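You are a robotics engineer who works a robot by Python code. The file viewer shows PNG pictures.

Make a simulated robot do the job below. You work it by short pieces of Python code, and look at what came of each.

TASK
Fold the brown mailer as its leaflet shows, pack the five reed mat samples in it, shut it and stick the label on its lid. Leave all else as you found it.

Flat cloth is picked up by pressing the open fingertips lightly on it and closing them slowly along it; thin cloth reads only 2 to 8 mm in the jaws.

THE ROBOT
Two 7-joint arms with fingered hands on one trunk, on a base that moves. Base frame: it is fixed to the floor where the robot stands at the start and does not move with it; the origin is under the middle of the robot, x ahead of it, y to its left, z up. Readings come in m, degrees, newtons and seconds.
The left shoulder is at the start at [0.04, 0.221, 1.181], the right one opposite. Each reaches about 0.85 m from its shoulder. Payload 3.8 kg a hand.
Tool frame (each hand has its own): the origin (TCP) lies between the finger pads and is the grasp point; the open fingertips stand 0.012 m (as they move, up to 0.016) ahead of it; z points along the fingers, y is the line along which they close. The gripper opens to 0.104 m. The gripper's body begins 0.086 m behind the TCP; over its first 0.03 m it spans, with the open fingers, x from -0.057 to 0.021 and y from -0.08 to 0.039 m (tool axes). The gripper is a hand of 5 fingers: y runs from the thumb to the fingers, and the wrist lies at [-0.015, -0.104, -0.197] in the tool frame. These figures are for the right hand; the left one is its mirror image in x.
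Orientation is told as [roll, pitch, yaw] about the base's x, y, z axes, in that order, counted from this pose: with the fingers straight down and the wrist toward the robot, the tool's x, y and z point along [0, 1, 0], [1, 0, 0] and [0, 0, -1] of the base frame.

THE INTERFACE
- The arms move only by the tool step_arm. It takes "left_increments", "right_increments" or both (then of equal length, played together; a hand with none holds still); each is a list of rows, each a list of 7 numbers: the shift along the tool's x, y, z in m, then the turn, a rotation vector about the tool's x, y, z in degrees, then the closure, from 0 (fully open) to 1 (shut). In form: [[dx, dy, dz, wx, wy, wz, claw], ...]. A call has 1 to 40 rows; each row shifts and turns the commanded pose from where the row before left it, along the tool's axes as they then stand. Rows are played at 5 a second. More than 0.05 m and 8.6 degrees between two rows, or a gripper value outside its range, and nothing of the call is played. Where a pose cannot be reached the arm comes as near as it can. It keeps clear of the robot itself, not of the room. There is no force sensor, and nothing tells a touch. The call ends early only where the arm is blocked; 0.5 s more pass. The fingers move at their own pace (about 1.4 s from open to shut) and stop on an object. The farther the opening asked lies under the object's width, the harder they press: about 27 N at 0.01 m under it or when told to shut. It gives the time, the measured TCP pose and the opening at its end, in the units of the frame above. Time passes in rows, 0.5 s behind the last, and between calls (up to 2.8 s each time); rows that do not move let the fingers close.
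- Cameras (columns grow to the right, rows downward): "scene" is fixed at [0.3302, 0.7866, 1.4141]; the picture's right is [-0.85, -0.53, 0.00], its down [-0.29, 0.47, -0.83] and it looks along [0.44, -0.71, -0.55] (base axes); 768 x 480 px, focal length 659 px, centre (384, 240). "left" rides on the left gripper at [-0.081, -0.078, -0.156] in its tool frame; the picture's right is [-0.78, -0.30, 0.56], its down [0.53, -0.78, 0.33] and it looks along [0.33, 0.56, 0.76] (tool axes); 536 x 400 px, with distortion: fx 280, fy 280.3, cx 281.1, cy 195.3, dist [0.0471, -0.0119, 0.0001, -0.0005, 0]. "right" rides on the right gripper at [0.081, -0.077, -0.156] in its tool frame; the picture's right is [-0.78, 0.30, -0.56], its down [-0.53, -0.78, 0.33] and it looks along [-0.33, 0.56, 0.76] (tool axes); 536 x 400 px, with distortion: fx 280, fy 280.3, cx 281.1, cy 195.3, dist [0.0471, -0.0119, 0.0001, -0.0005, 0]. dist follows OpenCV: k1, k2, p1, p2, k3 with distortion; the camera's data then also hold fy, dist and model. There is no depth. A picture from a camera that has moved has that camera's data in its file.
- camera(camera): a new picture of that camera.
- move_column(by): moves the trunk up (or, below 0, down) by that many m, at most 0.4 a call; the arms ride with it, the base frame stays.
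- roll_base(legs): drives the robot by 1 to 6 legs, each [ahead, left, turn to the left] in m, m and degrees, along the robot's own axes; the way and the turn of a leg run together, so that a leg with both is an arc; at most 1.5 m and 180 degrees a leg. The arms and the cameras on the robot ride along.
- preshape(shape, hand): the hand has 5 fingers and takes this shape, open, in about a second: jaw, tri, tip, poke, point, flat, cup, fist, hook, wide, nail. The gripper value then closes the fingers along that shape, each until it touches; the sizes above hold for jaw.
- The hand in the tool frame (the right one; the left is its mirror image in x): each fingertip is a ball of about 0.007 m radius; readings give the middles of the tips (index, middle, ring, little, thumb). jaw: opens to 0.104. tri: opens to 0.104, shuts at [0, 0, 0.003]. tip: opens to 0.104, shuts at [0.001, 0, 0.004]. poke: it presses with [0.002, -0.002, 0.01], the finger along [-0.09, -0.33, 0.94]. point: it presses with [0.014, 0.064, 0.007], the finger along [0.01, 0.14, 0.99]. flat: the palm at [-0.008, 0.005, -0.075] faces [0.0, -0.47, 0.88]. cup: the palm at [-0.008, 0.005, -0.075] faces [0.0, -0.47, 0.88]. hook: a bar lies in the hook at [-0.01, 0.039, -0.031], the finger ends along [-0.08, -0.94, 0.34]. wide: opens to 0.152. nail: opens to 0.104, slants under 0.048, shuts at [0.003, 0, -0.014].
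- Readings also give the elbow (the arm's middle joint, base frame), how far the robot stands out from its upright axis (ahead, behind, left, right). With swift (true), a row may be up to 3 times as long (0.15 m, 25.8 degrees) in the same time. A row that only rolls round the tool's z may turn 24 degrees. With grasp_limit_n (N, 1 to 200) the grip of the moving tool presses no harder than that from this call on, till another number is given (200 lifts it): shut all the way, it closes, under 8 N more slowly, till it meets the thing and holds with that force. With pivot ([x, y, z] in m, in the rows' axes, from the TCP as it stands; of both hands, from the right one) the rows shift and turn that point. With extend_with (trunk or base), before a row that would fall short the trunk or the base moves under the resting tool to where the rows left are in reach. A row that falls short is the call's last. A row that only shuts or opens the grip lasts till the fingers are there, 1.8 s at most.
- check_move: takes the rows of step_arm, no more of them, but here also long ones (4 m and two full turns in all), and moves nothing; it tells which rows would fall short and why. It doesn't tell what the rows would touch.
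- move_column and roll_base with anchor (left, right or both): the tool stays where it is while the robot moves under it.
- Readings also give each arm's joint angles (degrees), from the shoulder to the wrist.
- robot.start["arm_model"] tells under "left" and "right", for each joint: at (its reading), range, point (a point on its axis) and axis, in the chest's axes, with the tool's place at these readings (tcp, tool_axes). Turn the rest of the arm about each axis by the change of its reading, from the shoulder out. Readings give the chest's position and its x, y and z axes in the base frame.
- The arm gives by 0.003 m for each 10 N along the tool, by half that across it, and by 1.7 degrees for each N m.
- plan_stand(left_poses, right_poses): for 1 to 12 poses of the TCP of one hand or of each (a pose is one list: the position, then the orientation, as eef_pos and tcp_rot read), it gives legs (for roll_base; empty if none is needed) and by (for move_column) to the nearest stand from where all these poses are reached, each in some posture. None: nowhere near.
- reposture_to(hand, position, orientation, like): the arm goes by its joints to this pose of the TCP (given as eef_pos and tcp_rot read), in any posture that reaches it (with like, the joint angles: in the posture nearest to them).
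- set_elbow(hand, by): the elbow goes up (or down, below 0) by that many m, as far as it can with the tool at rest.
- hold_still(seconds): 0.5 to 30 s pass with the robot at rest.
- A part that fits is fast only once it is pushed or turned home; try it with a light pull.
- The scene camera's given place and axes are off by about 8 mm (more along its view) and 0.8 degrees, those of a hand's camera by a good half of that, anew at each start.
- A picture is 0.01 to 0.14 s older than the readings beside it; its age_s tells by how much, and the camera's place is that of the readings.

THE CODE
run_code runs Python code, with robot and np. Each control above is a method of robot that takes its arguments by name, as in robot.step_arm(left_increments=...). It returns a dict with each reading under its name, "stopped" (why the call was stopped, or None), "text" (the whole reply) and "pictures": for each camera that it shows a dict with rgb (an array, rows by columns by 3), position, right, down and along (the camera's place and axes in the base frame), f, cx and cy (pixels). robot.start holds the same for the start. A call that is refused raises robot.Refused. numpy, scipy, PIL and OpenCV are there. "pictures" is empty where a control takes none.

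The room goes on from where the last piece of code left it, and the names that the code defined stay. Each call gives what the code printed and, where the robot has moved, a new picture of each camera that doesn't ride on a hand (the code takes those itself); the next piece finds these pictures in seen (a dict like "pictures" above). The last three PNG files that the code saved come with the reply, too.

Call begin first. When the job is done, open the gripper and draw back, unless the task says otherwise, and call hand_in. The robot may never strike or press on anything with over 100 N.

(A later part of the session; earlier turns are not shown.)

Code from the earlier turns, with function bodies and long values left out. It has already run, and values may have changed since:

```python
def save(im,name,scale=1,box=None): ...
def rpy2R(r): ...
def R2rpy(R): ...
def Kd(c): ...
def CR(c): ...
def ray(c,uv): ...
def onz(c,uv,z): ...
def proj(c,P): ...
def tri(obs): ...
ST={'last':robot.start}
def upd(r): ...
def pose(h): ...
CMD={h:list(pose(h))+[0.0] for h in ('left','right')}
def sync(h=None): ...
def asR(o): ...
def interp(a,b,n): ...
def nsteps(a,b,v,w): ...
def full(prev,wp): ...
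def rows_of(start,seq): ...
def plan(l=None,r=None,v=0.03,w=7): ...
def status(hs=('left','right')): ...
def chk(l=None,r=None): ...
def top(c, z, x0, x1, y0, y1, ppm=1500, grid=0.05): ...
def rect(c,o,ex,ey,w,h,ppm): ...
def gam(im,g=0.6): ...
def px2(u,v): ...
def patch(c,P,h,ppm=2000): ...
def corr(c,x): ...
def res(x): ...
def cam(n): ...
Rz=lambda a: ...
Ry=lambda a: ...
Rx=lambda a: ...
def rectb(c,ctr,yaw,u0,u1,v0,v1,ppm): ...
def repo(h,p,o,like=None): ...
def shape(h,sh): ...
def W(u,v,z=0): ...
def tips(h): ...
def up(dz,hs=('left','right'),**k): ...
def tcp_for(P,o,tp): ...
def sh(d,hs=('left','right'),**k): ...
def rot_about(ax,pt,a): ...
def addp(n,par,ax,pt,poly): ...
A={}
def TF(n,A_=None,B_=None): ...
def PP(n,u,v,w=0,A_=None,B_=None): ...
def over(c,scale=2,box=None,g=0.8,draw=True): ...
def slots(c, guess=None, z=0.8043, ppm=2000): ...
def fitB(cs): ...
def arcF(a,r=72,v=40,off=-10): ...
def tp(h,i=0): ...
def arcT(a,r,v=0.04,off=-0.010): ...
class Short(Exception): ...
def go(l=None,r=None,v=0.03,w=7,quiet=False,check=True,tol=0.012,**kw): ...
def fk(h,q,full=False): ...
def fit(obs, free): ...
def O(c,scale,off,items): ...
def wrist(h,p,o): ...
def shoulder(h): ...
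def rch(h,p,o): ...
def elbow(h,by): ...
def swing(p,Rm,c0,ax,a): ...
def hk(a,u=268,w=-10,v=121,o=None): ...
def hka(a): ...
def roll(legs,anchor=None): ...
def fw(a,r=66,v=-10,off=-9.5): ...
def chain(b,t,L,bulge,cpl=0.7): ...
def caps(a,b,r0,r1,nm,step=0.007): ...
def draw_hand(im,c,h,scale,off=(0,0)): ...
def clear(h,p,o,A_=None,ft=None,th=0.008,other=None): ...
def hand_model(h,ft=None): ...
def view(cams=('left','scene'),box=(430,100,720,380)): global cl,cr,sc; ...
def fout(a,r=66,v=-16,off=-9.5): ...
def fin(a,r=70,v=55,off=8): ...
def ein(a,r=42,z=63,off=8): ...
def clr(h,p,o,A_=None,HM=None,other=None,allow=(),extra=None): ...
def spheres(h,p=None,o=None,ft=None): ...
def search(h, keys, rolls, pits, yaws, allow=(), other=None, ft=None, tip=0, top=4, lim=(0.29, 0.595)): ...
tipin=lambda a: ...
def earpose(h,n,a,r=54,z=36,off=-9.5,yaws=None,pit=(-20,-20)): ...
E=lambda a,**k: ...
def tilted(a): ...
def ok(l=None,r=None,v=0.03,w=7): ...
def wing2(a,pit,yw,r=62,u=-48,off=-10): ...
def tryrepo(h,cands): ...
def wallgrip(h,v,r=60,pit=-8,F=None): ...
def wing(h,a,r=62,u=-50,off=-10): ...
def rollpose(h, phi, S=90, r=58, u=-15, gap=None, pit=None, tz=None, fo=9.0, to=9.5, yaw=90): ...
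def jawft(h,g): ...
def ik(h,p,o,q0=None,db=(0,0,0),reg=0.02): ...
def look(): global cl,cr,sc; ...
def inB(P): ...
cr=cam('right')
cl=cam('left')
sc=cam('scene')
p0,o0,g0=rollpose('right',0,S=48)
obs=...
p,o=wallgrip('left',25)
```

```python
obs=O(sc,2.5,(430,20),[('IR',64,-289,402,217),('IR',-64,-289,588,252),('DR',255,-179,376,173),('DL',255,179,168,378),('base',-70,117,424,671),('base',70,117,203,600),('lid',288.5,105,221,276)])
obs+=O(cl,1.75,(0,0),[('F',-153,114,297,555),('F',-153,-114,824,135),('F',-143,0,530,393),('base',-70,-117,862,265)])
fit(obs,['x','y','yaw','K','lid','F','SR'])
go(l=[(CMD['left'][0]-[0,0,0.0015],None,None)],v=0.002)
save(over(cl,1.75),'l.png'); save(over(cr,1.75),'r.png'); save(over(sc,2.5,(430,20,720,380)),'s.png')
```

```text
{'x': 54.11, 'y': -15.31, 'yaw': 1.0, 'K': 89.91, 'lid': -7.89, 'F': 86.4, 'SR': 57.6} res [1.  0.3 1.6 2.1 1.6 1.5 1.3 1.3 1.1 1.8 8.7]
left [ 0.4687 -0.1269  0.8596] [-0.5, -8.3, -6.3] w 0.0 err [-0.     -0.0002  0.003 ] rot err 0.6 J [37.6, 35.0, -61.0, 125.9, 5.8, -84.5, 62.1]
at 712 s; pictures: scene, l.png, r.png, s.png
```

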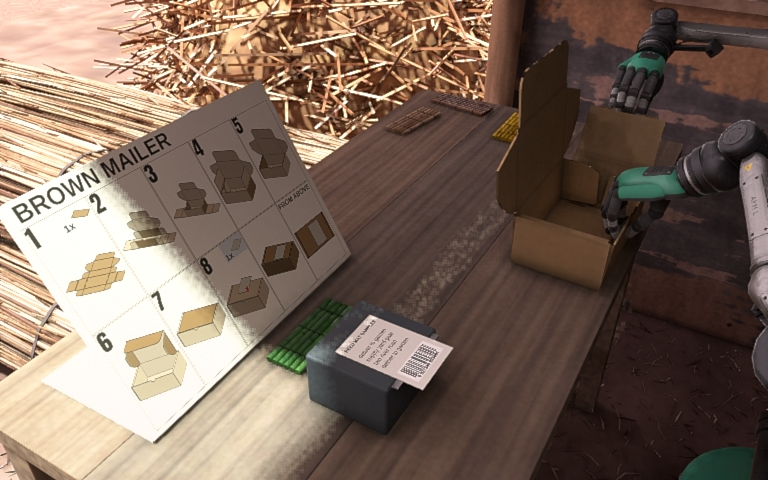

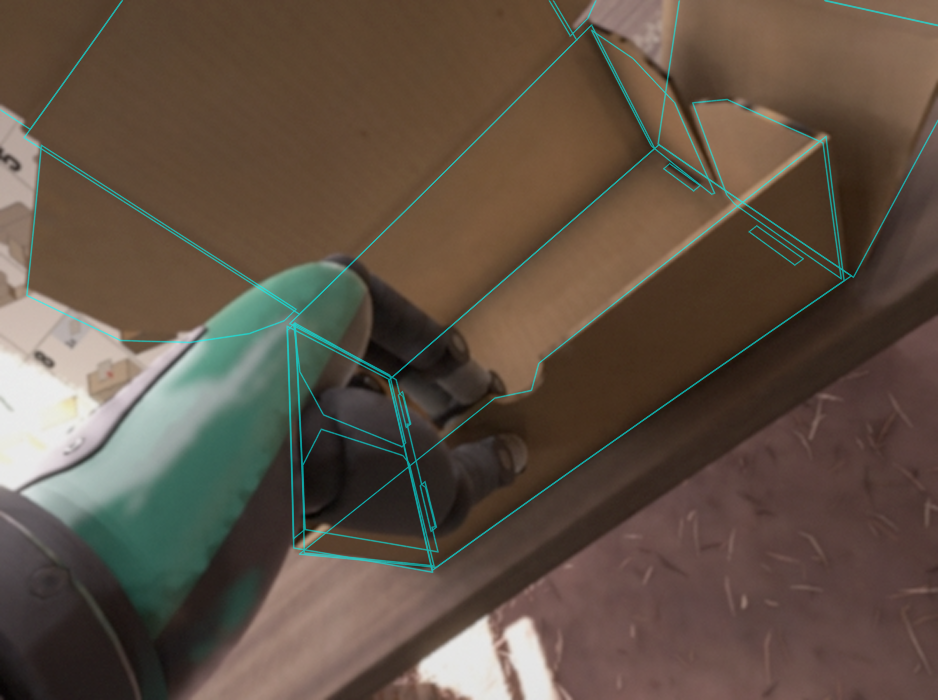

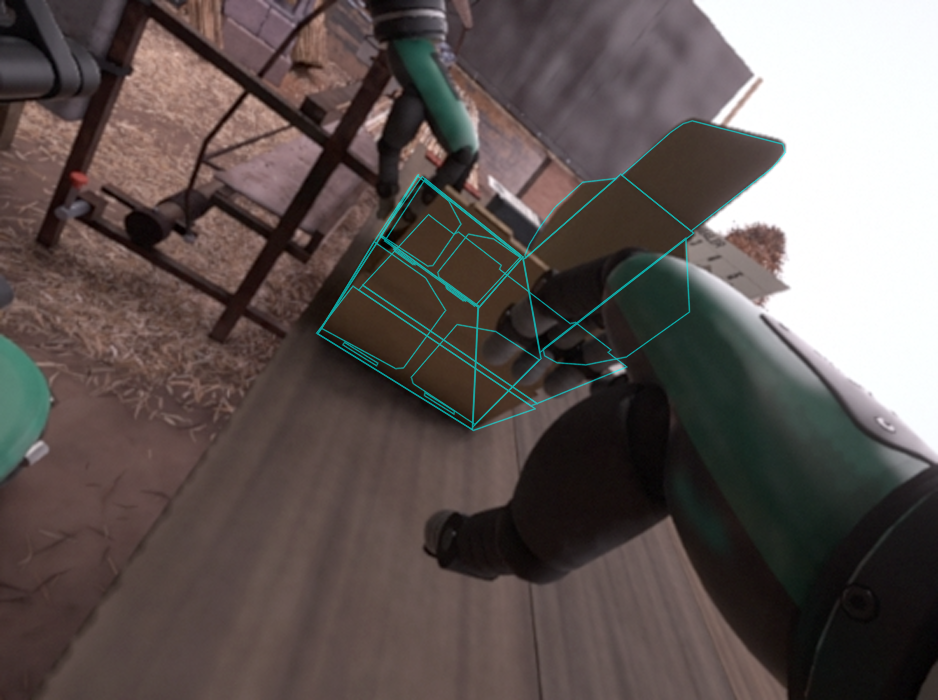

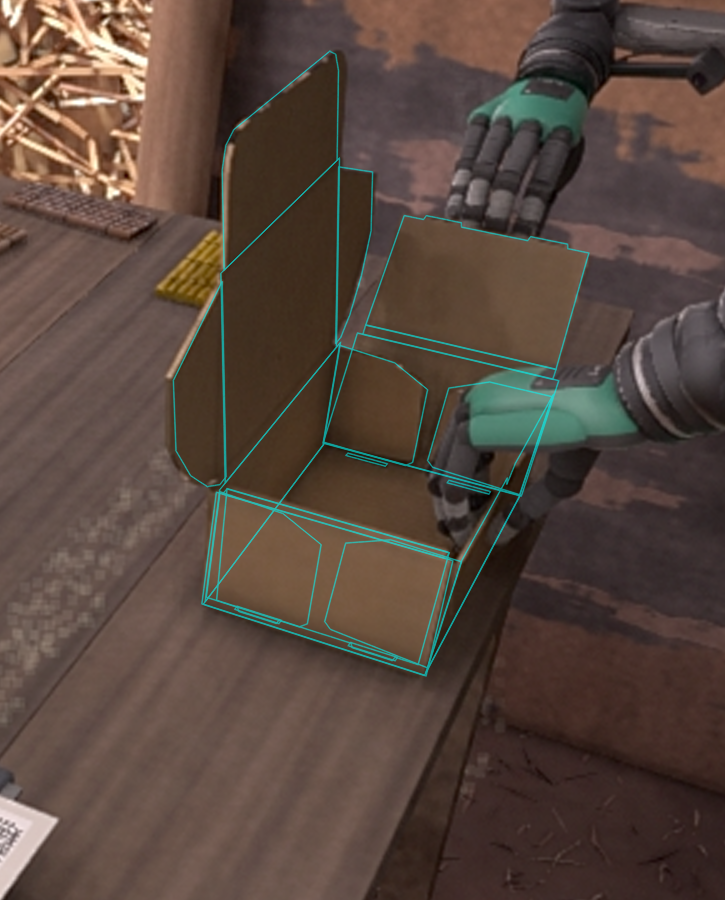

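```python
A.update(K=86,lid=-2)
pth=[rollpose('right',0,S=s) for s in range(50,91,5)]+[rollpose('right',f) for f in range(6,49,6)]
go(r=[(a,b,None) for a,b,g in pth],v=0.006)
A.update(SR=90,TR=24,IR=24)
look()
```

```text
right [ 0.5267 -0.2686  0.9237] [-0.3, -25.3, 91.2] w 0.0643 err [-0.0014 -0.0012 -0.0024] rot err 0.7 J [53.0, 47.4, -49.9, 88.1, 119.8, -66.9, -71.9]
at 723 s; pictures: scene, l.png, r.png, s.png
```

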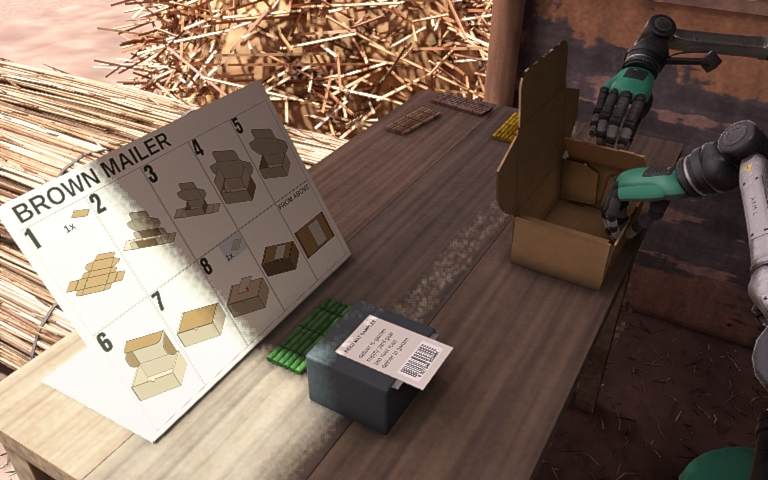

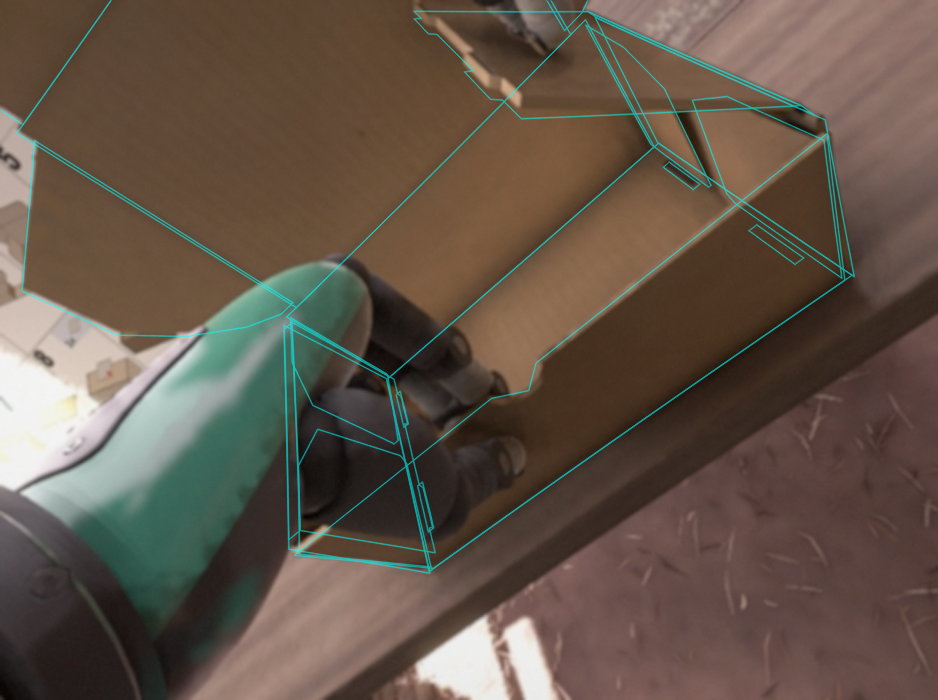

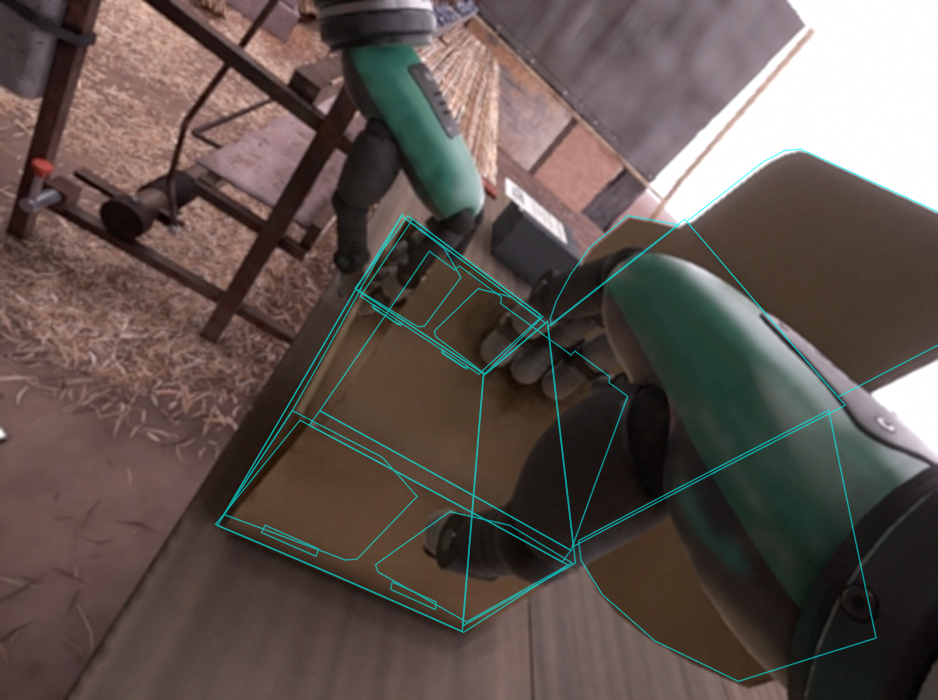

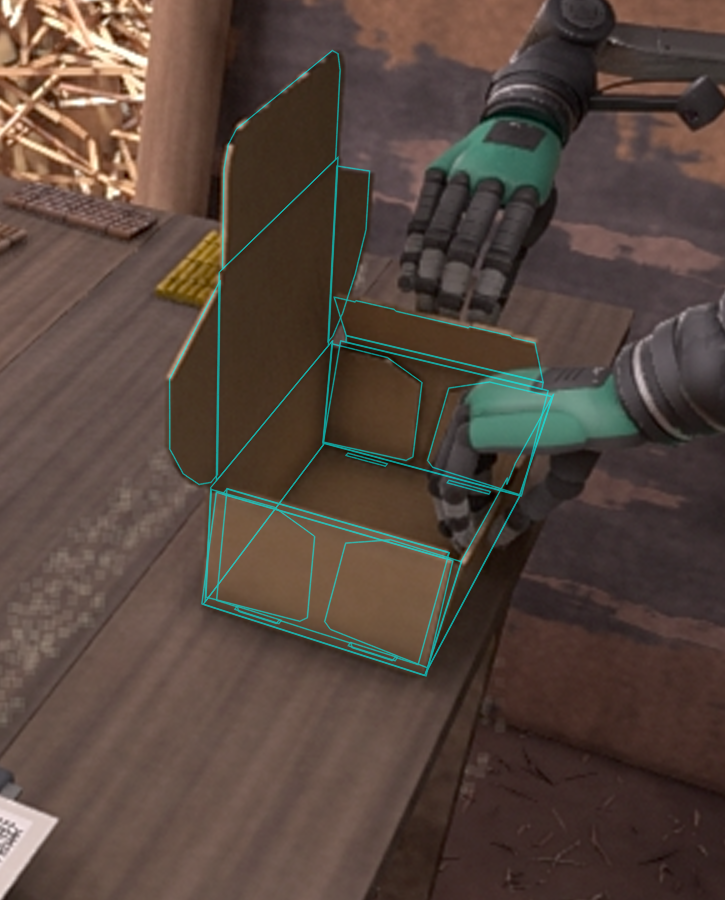

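```python
pth=[rollpose('right',f,to=10.5) for f in range(54,109,6)]
pth=[(a,b,min(g,0.39) if i<7 else g) for i,(a,b,g) in enumerate(pth)]
go(r=pth,v=0.005); print(inB(tips('right')))
pth=[rollpose('right',f,to=10.5) for f in range(114,151,6)]
go(r=pth,v=0.004); print(inB(tips('right')))
A.update(SR=90,TR=75,IR=75)
look()
```

```text
right [ 0.5265 -0.2434  0.8767] [-0.3, -12.6, 90.7] w 0.0615 err [-0.0012  0.0012 -0.0009] rot err 0.8 J [57.0, 43.0, -57.9, 88.8, 104.9, -64.5, -62.6]
[[ -22.4  -52.    76.8]
 [  -5.   -53.1   76.6]
 [  10.9  -52.5   80.2]
 [  27.4  -53.9   93.4]
 [ -15.9 -127.6   60.7]]
right [ 0.5254 -0.2542  0.8448] [-0.1, -0.3, 90.8] w 0.0358 err [-0.0024 -0.0003 -0.0021] rot err 0.4 J [61.9, 41.2, -65.4, 88.4, 94.7, -66.3, -55.3]
[[ -22.9  -76.5   36.9]
 [  -5.8  -74.5   36.5]
 [   9.   -78.4   40.9]
 [  24.7  -76.8   52.7]
 [ -17.  -124.1   38.2]]
at 731 s; pictures: scene, l.png, r.png, s.png
```

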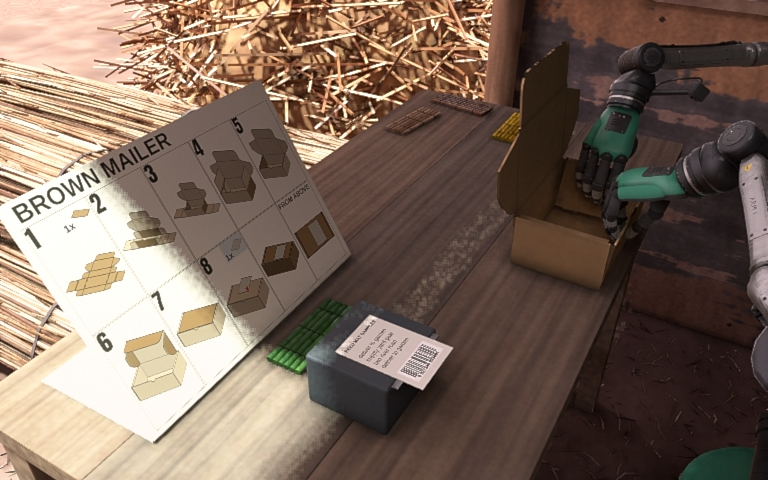

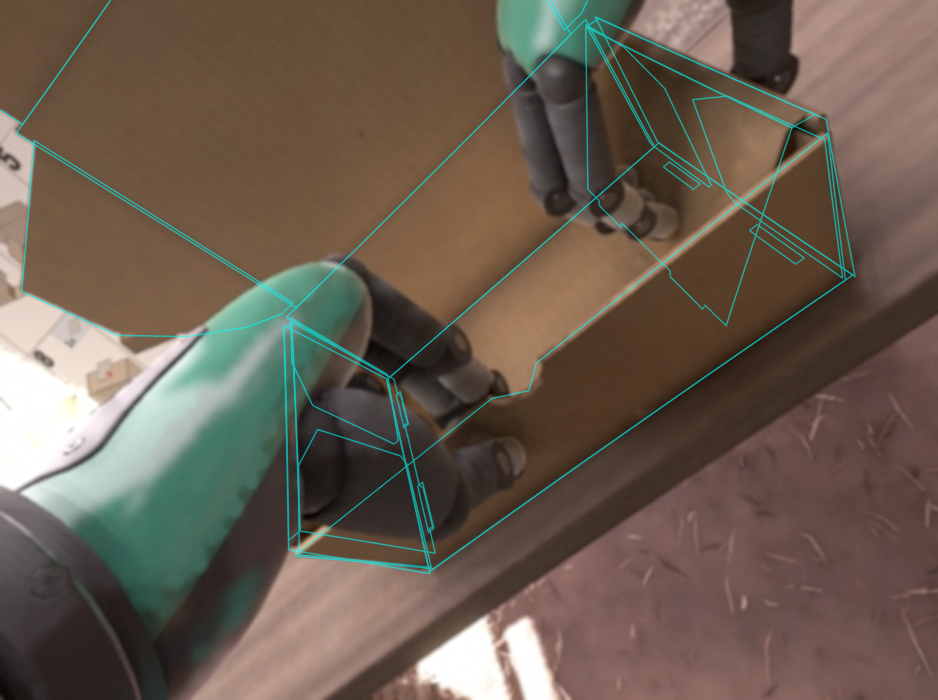

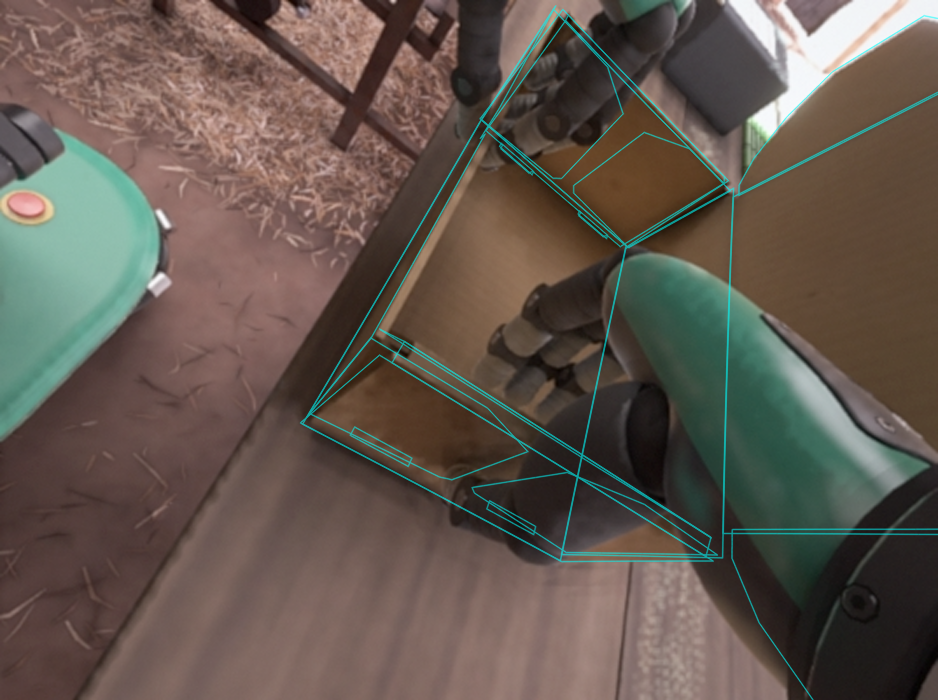

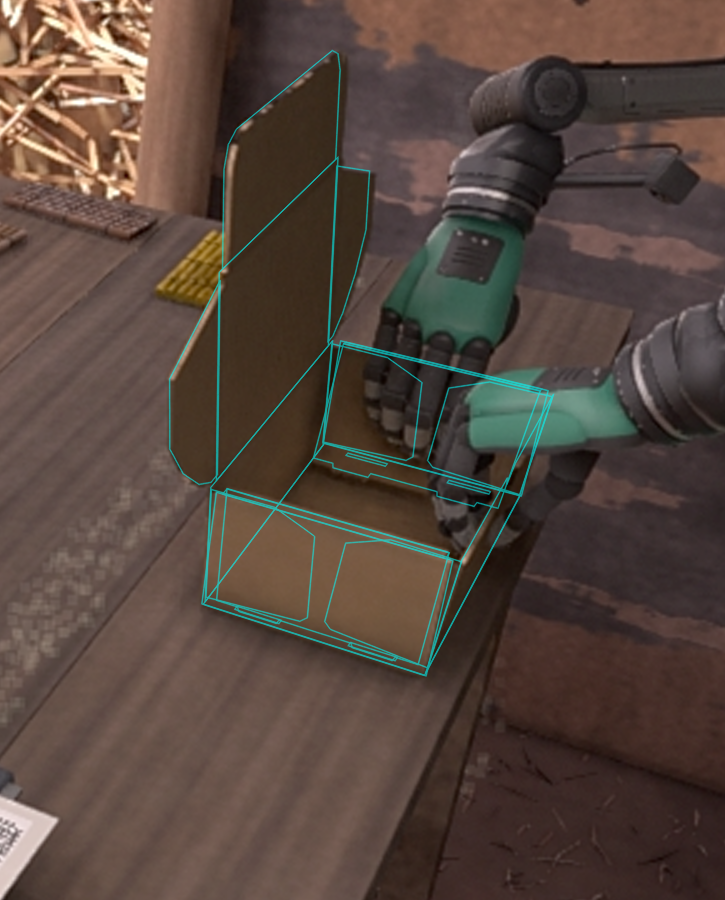

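```python
pth=[rollpose('right',f,to=10) for f in range(155,181,5)]
pth=[(a+[0,0,0.001*(i+1)],b,g) for i,(a,b,g) in enumerate(pth)]
go(r=pth,v=0.003,grasp_limit_n=22)
print(inB(tips('right')))
go(r=[(None,None,1.0)])
upd(robot.hold_still(seconds=10)); status()
print(inB(tips('right')))
A.update(SR=90,TR=90,IR=90)
look()
```

```text
right [ 0.5269 -0.2625  0.8417] [-0.4, -0.8, 91.0] w 0.0246 err [-0.0012  0.0049  0.0029] rot err 0.9 J [60.9, 42.2, -64.7, 88.0, 95.7, -66.1, -57.6]
[[ -20.7  -89.5   34.6]
 [  -5.4  -88.5   34.7]
 [  11.2  -88.5   38. ]
 [  25.4  -91.2   50.1]
 [ -15.7 -119.5   35.6]]
right [ 0.527  -0.2629  0.8417] [-0.4, -0.8, 91.0] w 0.0244 err [-0.0011  0.0045  0.0029] rot err 0.9 J [60.9, 42.2, -64.7, 88.0, 95.7, -66.1, -57.7]
left [ 0.4703 -0.1247  0.8583] [-0.2, -8.1, -5.7] w 0.0 err [0.0016 0.002  0.0017] rot err 0.4 J [37.7, 35.1, -60.9, 125.9, 5.8, -84.8, 62.2]
right [ 0.527  -0.2656  0.8406] [-0.2, -0.3, 91.0] w 0.0124 err [-0.0011  0.0018  0.0018] rot err 0.4 J [61.0, 42.3, -64.8, 87.9, 95.5, -66.5, -57.7]
[[ -22.1 -101.    32.8]
 [  -4.6 -101.1   34.6]
 [  11.1 -100.3   37.5]
 [  27.3 -100.2   49.7]
 [ -15.3 -120.4   35.3]]
at 743 s; pictures: scene, l.png, r.png, s.png
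```

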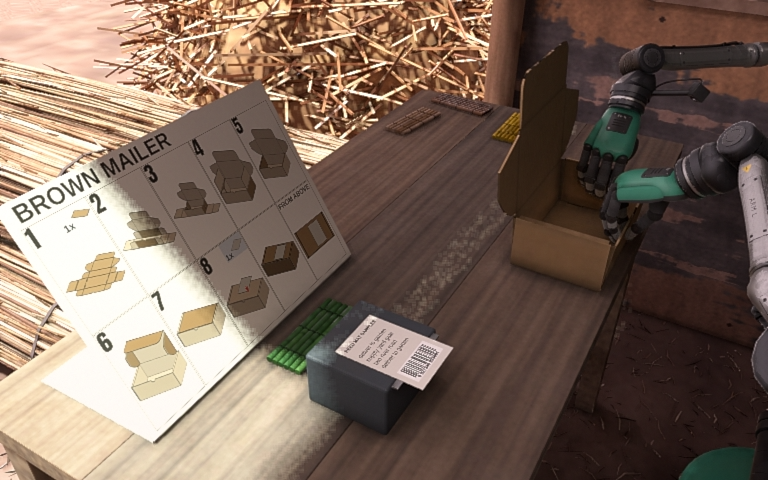

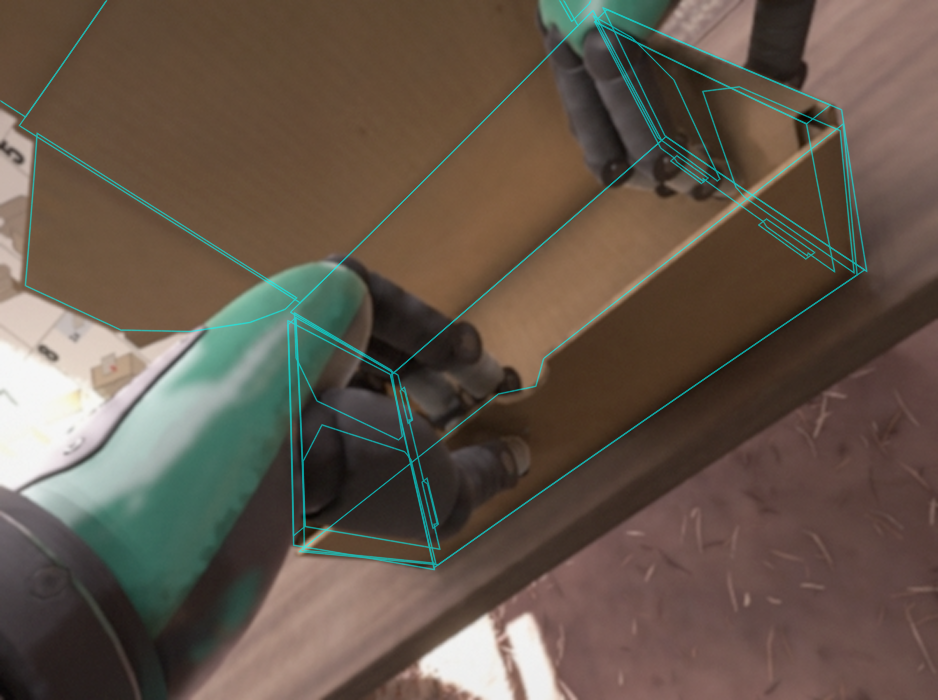

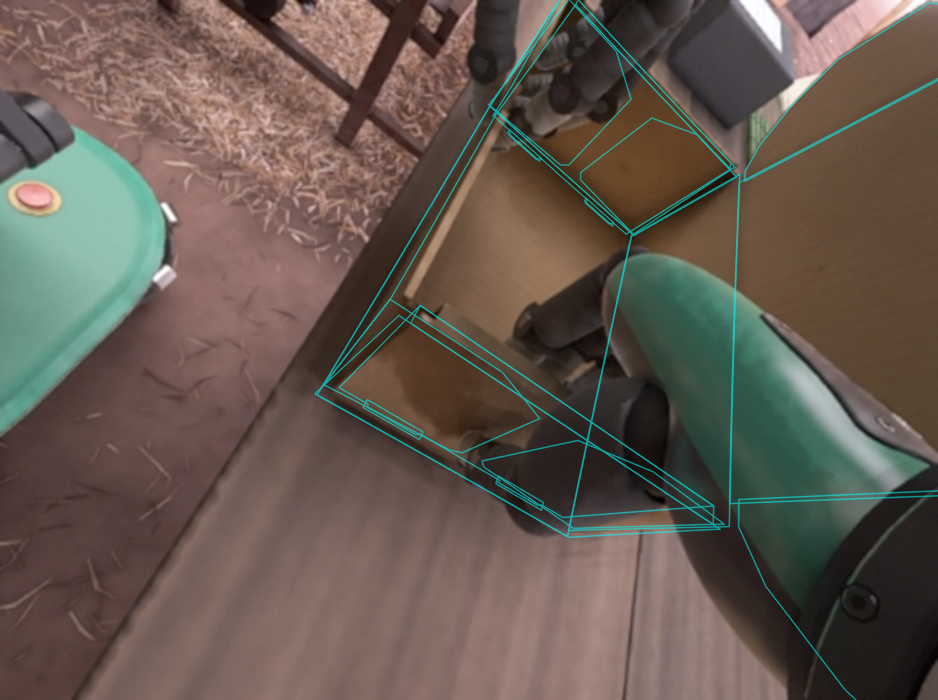

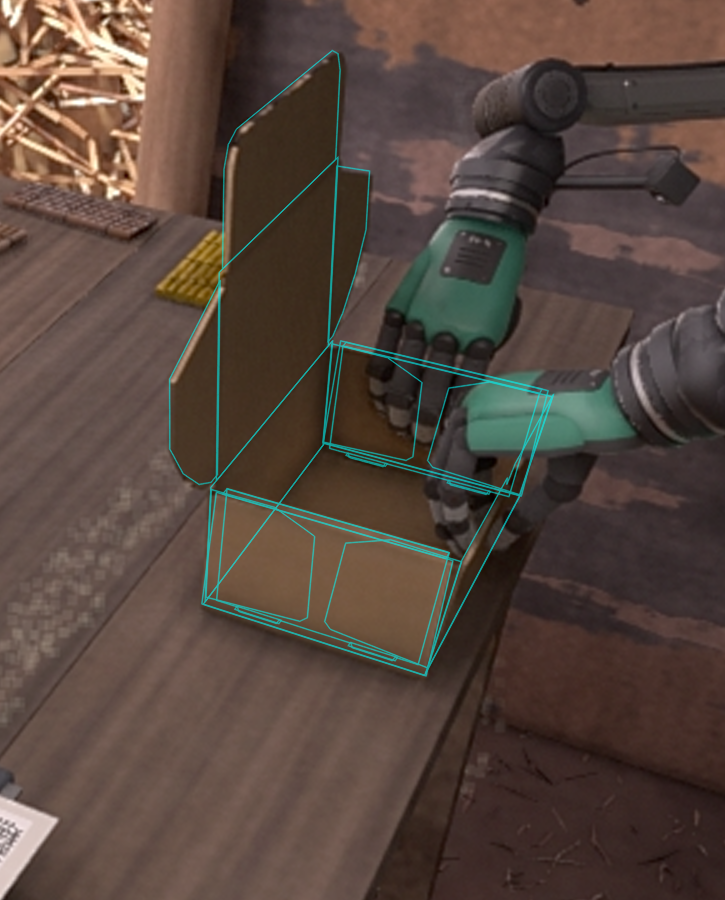

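```python
c=CMD['right'][0]
go(r=[(c+[0,0.002,0.001],None,0.8),(c+[0,0.007,0.002],None,0.65),(c+[0,0.014,0.003],None,0.45)],v=0.002)
c=CMD['right'][0]
go(r=[(c+[0,0,0.09],None,None),(c+[-0.02,-0.07,0.14],[0,-15,70],None)],v=0.015)
cr=cam('right');cl=cam('left');sc=cam('scene')
save(gam(cl['rgb'],0.6),'l.png',4,(290,0,530,180))
save(over(cr,1.75),'r.png'); save(gam(sc['rgb'],0.6),'s.png',5,(490,130,680,300))
```

```text
right [ 0.5255 -0.2531  0.8407] [-0.1, -0.3, 90.8] w 0.0559 err [-0.0026  0.0003 -0.0011] rot err 0.4 J [61.2, 40.8, -65.2, 87.9, 94.3, -66.0, -55.9]
right [ 0.5054 -0.321   0.9805] [0.0, -15.3, 70.0] w 0.056 err [-0.0027  0.0024 -0.0013] rot err 0.3 J [55.7, 67.3, -49.7, 110.8, 108.9, -54.2, -41.2]
at 748 s; pictures: scene, l.png, r.png, s.png
```

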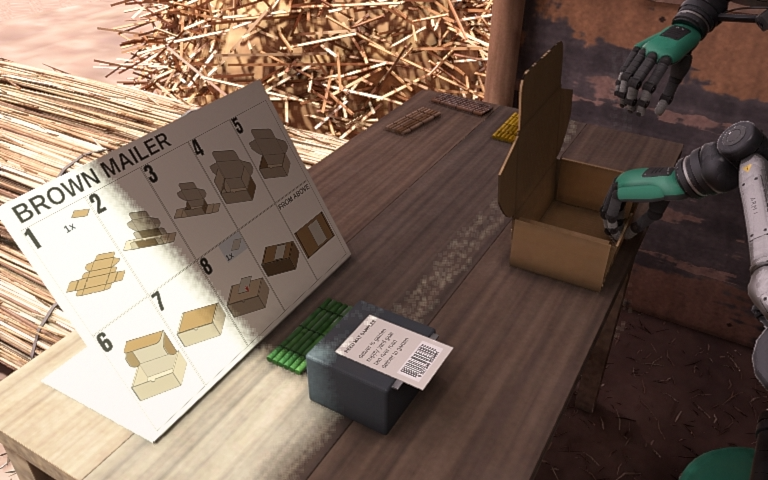

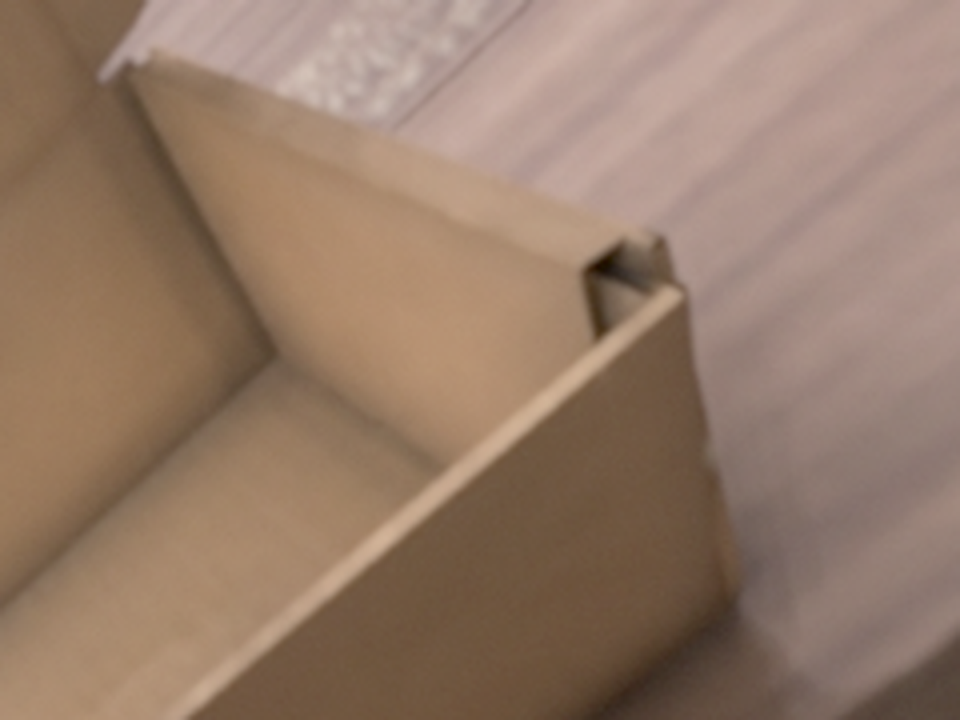

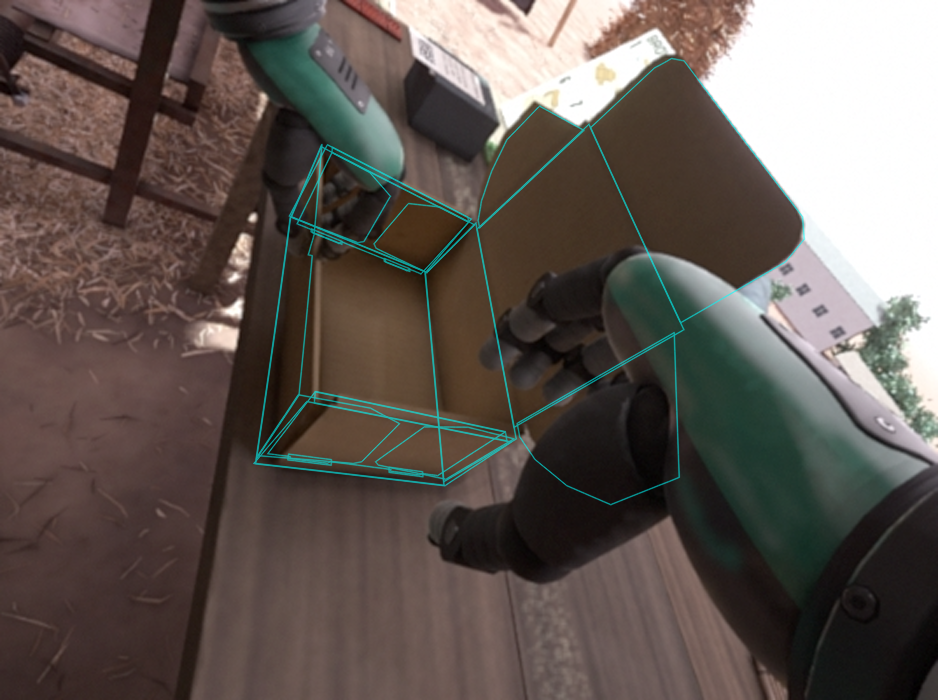

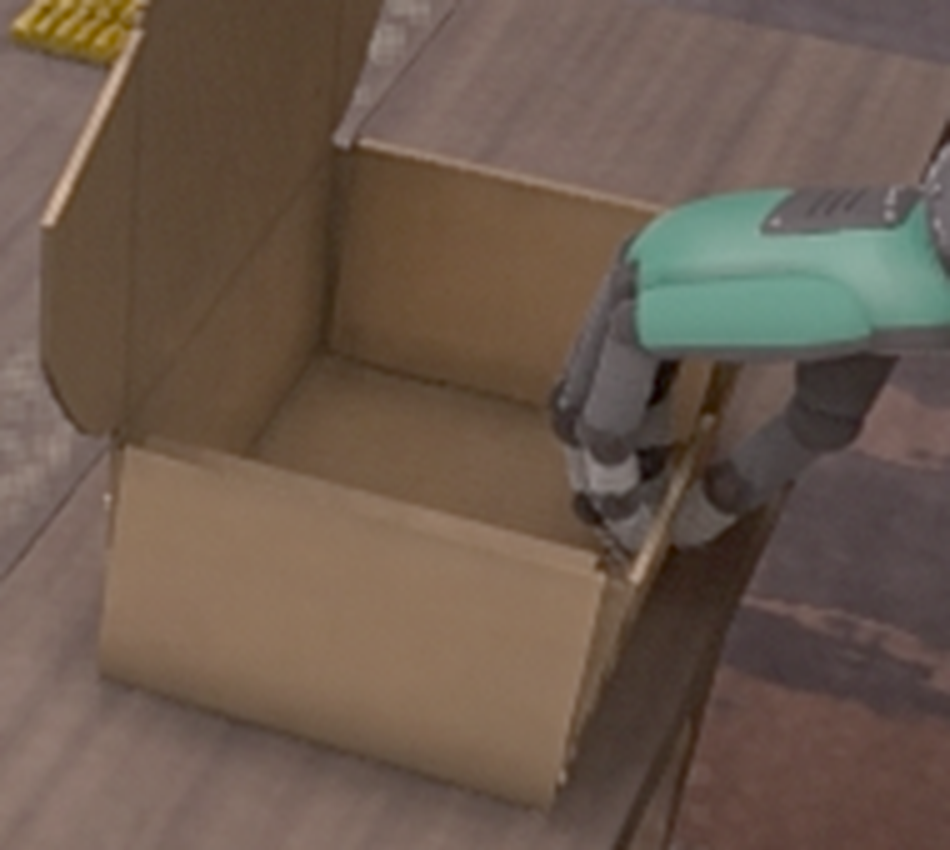

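```python
go(l=[(CMD['left'][0]+[0,0,0.005],None,None)],v=0.002)
go(l=[(None,None,0.6)])
go(l=[(CMD['left'][0]+[-0.003,0,0.08],None,None),([0.47,0.0,1.02],[0,-15,-15],None)],v=0.015)
print(ST['last']['stands out'],ST['last']['trunk travel left (down, up)'],ST['last']['chest position'],ST['last']['chest axes'])
go(r=[([0.55,-0.45,1.0],[0,-15,40],0.2),([0.68,-0.50,1.0],[0,-10,10],0.0)],v=0.025)
cr=cam('right');sc=cam('scene');cl=cam('left')
save(cr['rgb'],'r.png',2);save(over(cl,1.75),'l.png')
```

```text
left [ 0.4691 -0.1263  0.8605] [-0.3, -7.9, -6.0] w 0.0 err [ 0.0004  0.0004 -0.0011] rot err 0.3 J [37.7, 34.9, -60.9, 126.0, 6.0, -85.0, 62.0]
left [ 0.4692 -0.1264  0.8607] [-0.4, -8.0, -6.0] w 0.0408 err [ 0.0005  0.0003 -0.0009] rot err 0.4 J [37.7, 34.9, -60.9, 126.0, 6.0, -85.0, 62.1]
left [ 0.4715 -0.      1.0181] [-0.2, -15.0, -14.8] w 0.0412 err [ 0.0015 -0.     -0.0019] rot err 0.2 J [34.5, 66.6, -26.2, 143.6, 43.1, -72.5, 47.7]
[0.532, 0.366, 0.559, 0.557] [-0.257, 0.2] [0.0372, -0.1654, 1.1843] [[0.9944, 0.0023, -0.1059], [-0.0023, 1.0, 0.0], [0.1059, 0.0002, 0.9944]]
right [ 0.6779 -0.5024  0.9992] [0.1, -10.1, 10.0] w 0.0978 err [-0.0021 -0.0024 -0.0008] rot err 0.1 J [68.5, 60.4, -53.4, 86.6, 66.5, -54.8, 12.8]
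at 760 s; pictures: scene, r.png, l.png
```

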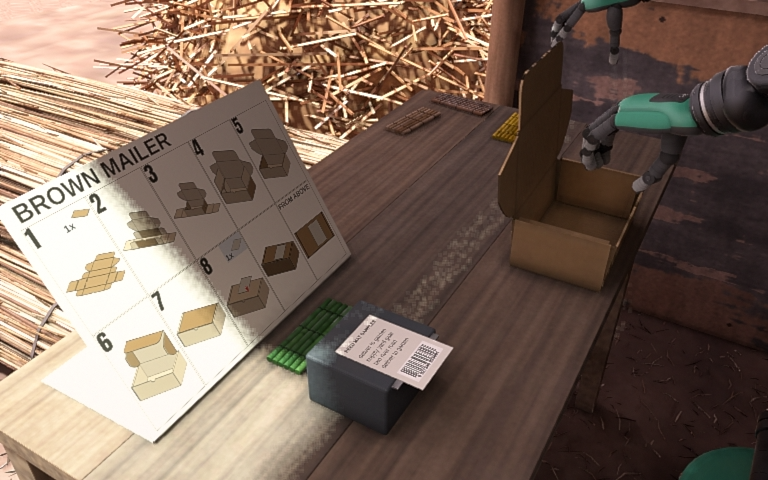

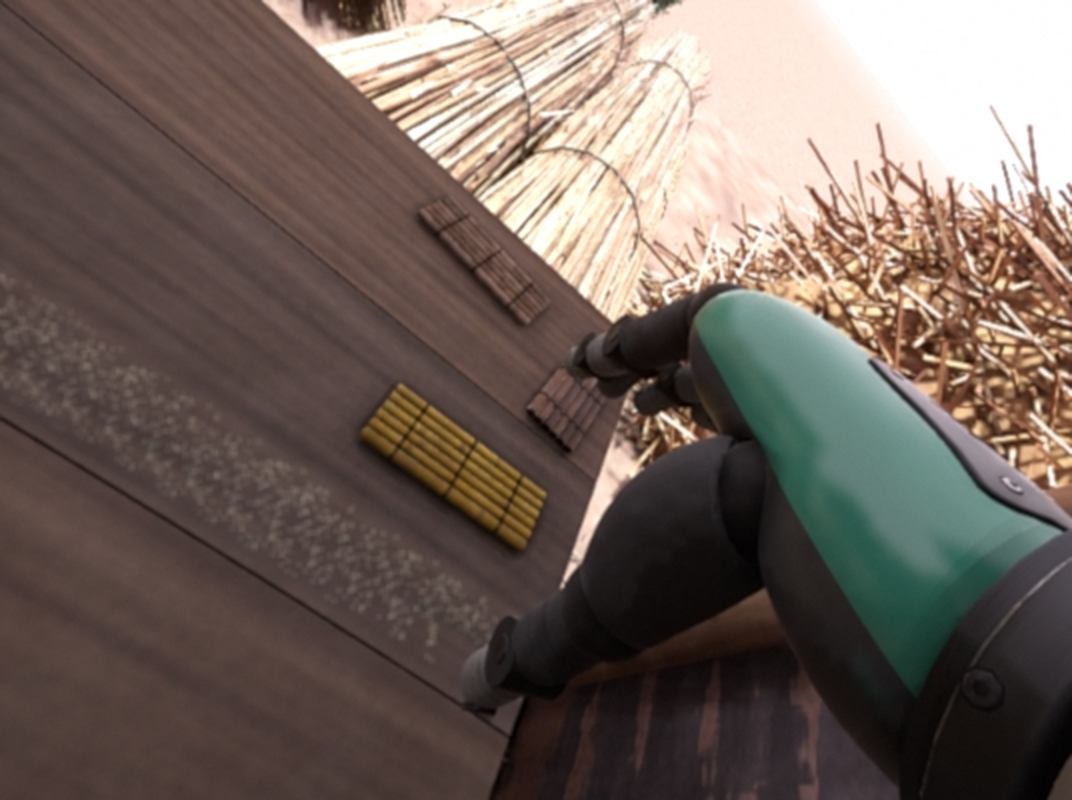

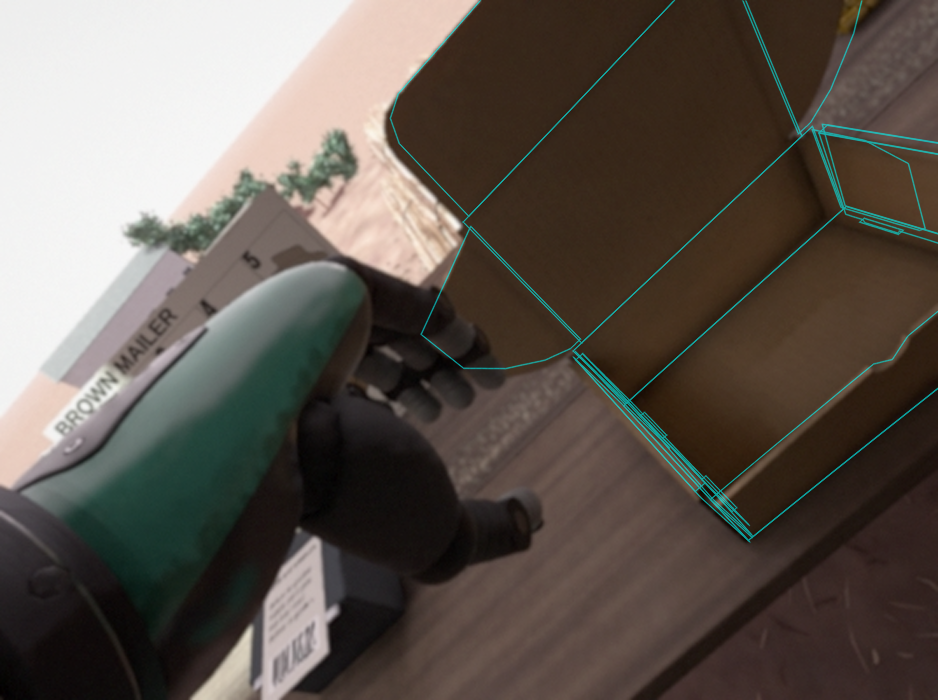

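```python
c1=cr
go(r=[([0.72,-0.62,0.98],[0,-8,0],0.0)],v=0.025)
c2=cam('right')
save(c2['rgb'],'r.png',2)
save(np.hstack([top(c,0.811,0.72,1.09,-0.66,-0.30,2000) for c in (c1,c2)]),'t.png')
save(top(sc,0.811,0.72,1.09,-0.66,-0.30,2000),'t2.png')
```

```text
right [ 0.7186 -0.6219  0.9779] [0.2, -7.9, 0.0] w 0.0978 err [-0.0014 -0.0019 -0.0021] rot err 0.2 J [72.3, 53.5, -51.2, 59.4, 68.5, -53.9, -0.5]
at 765 s; pictures: scene, r.png, t.png, t2.png
```

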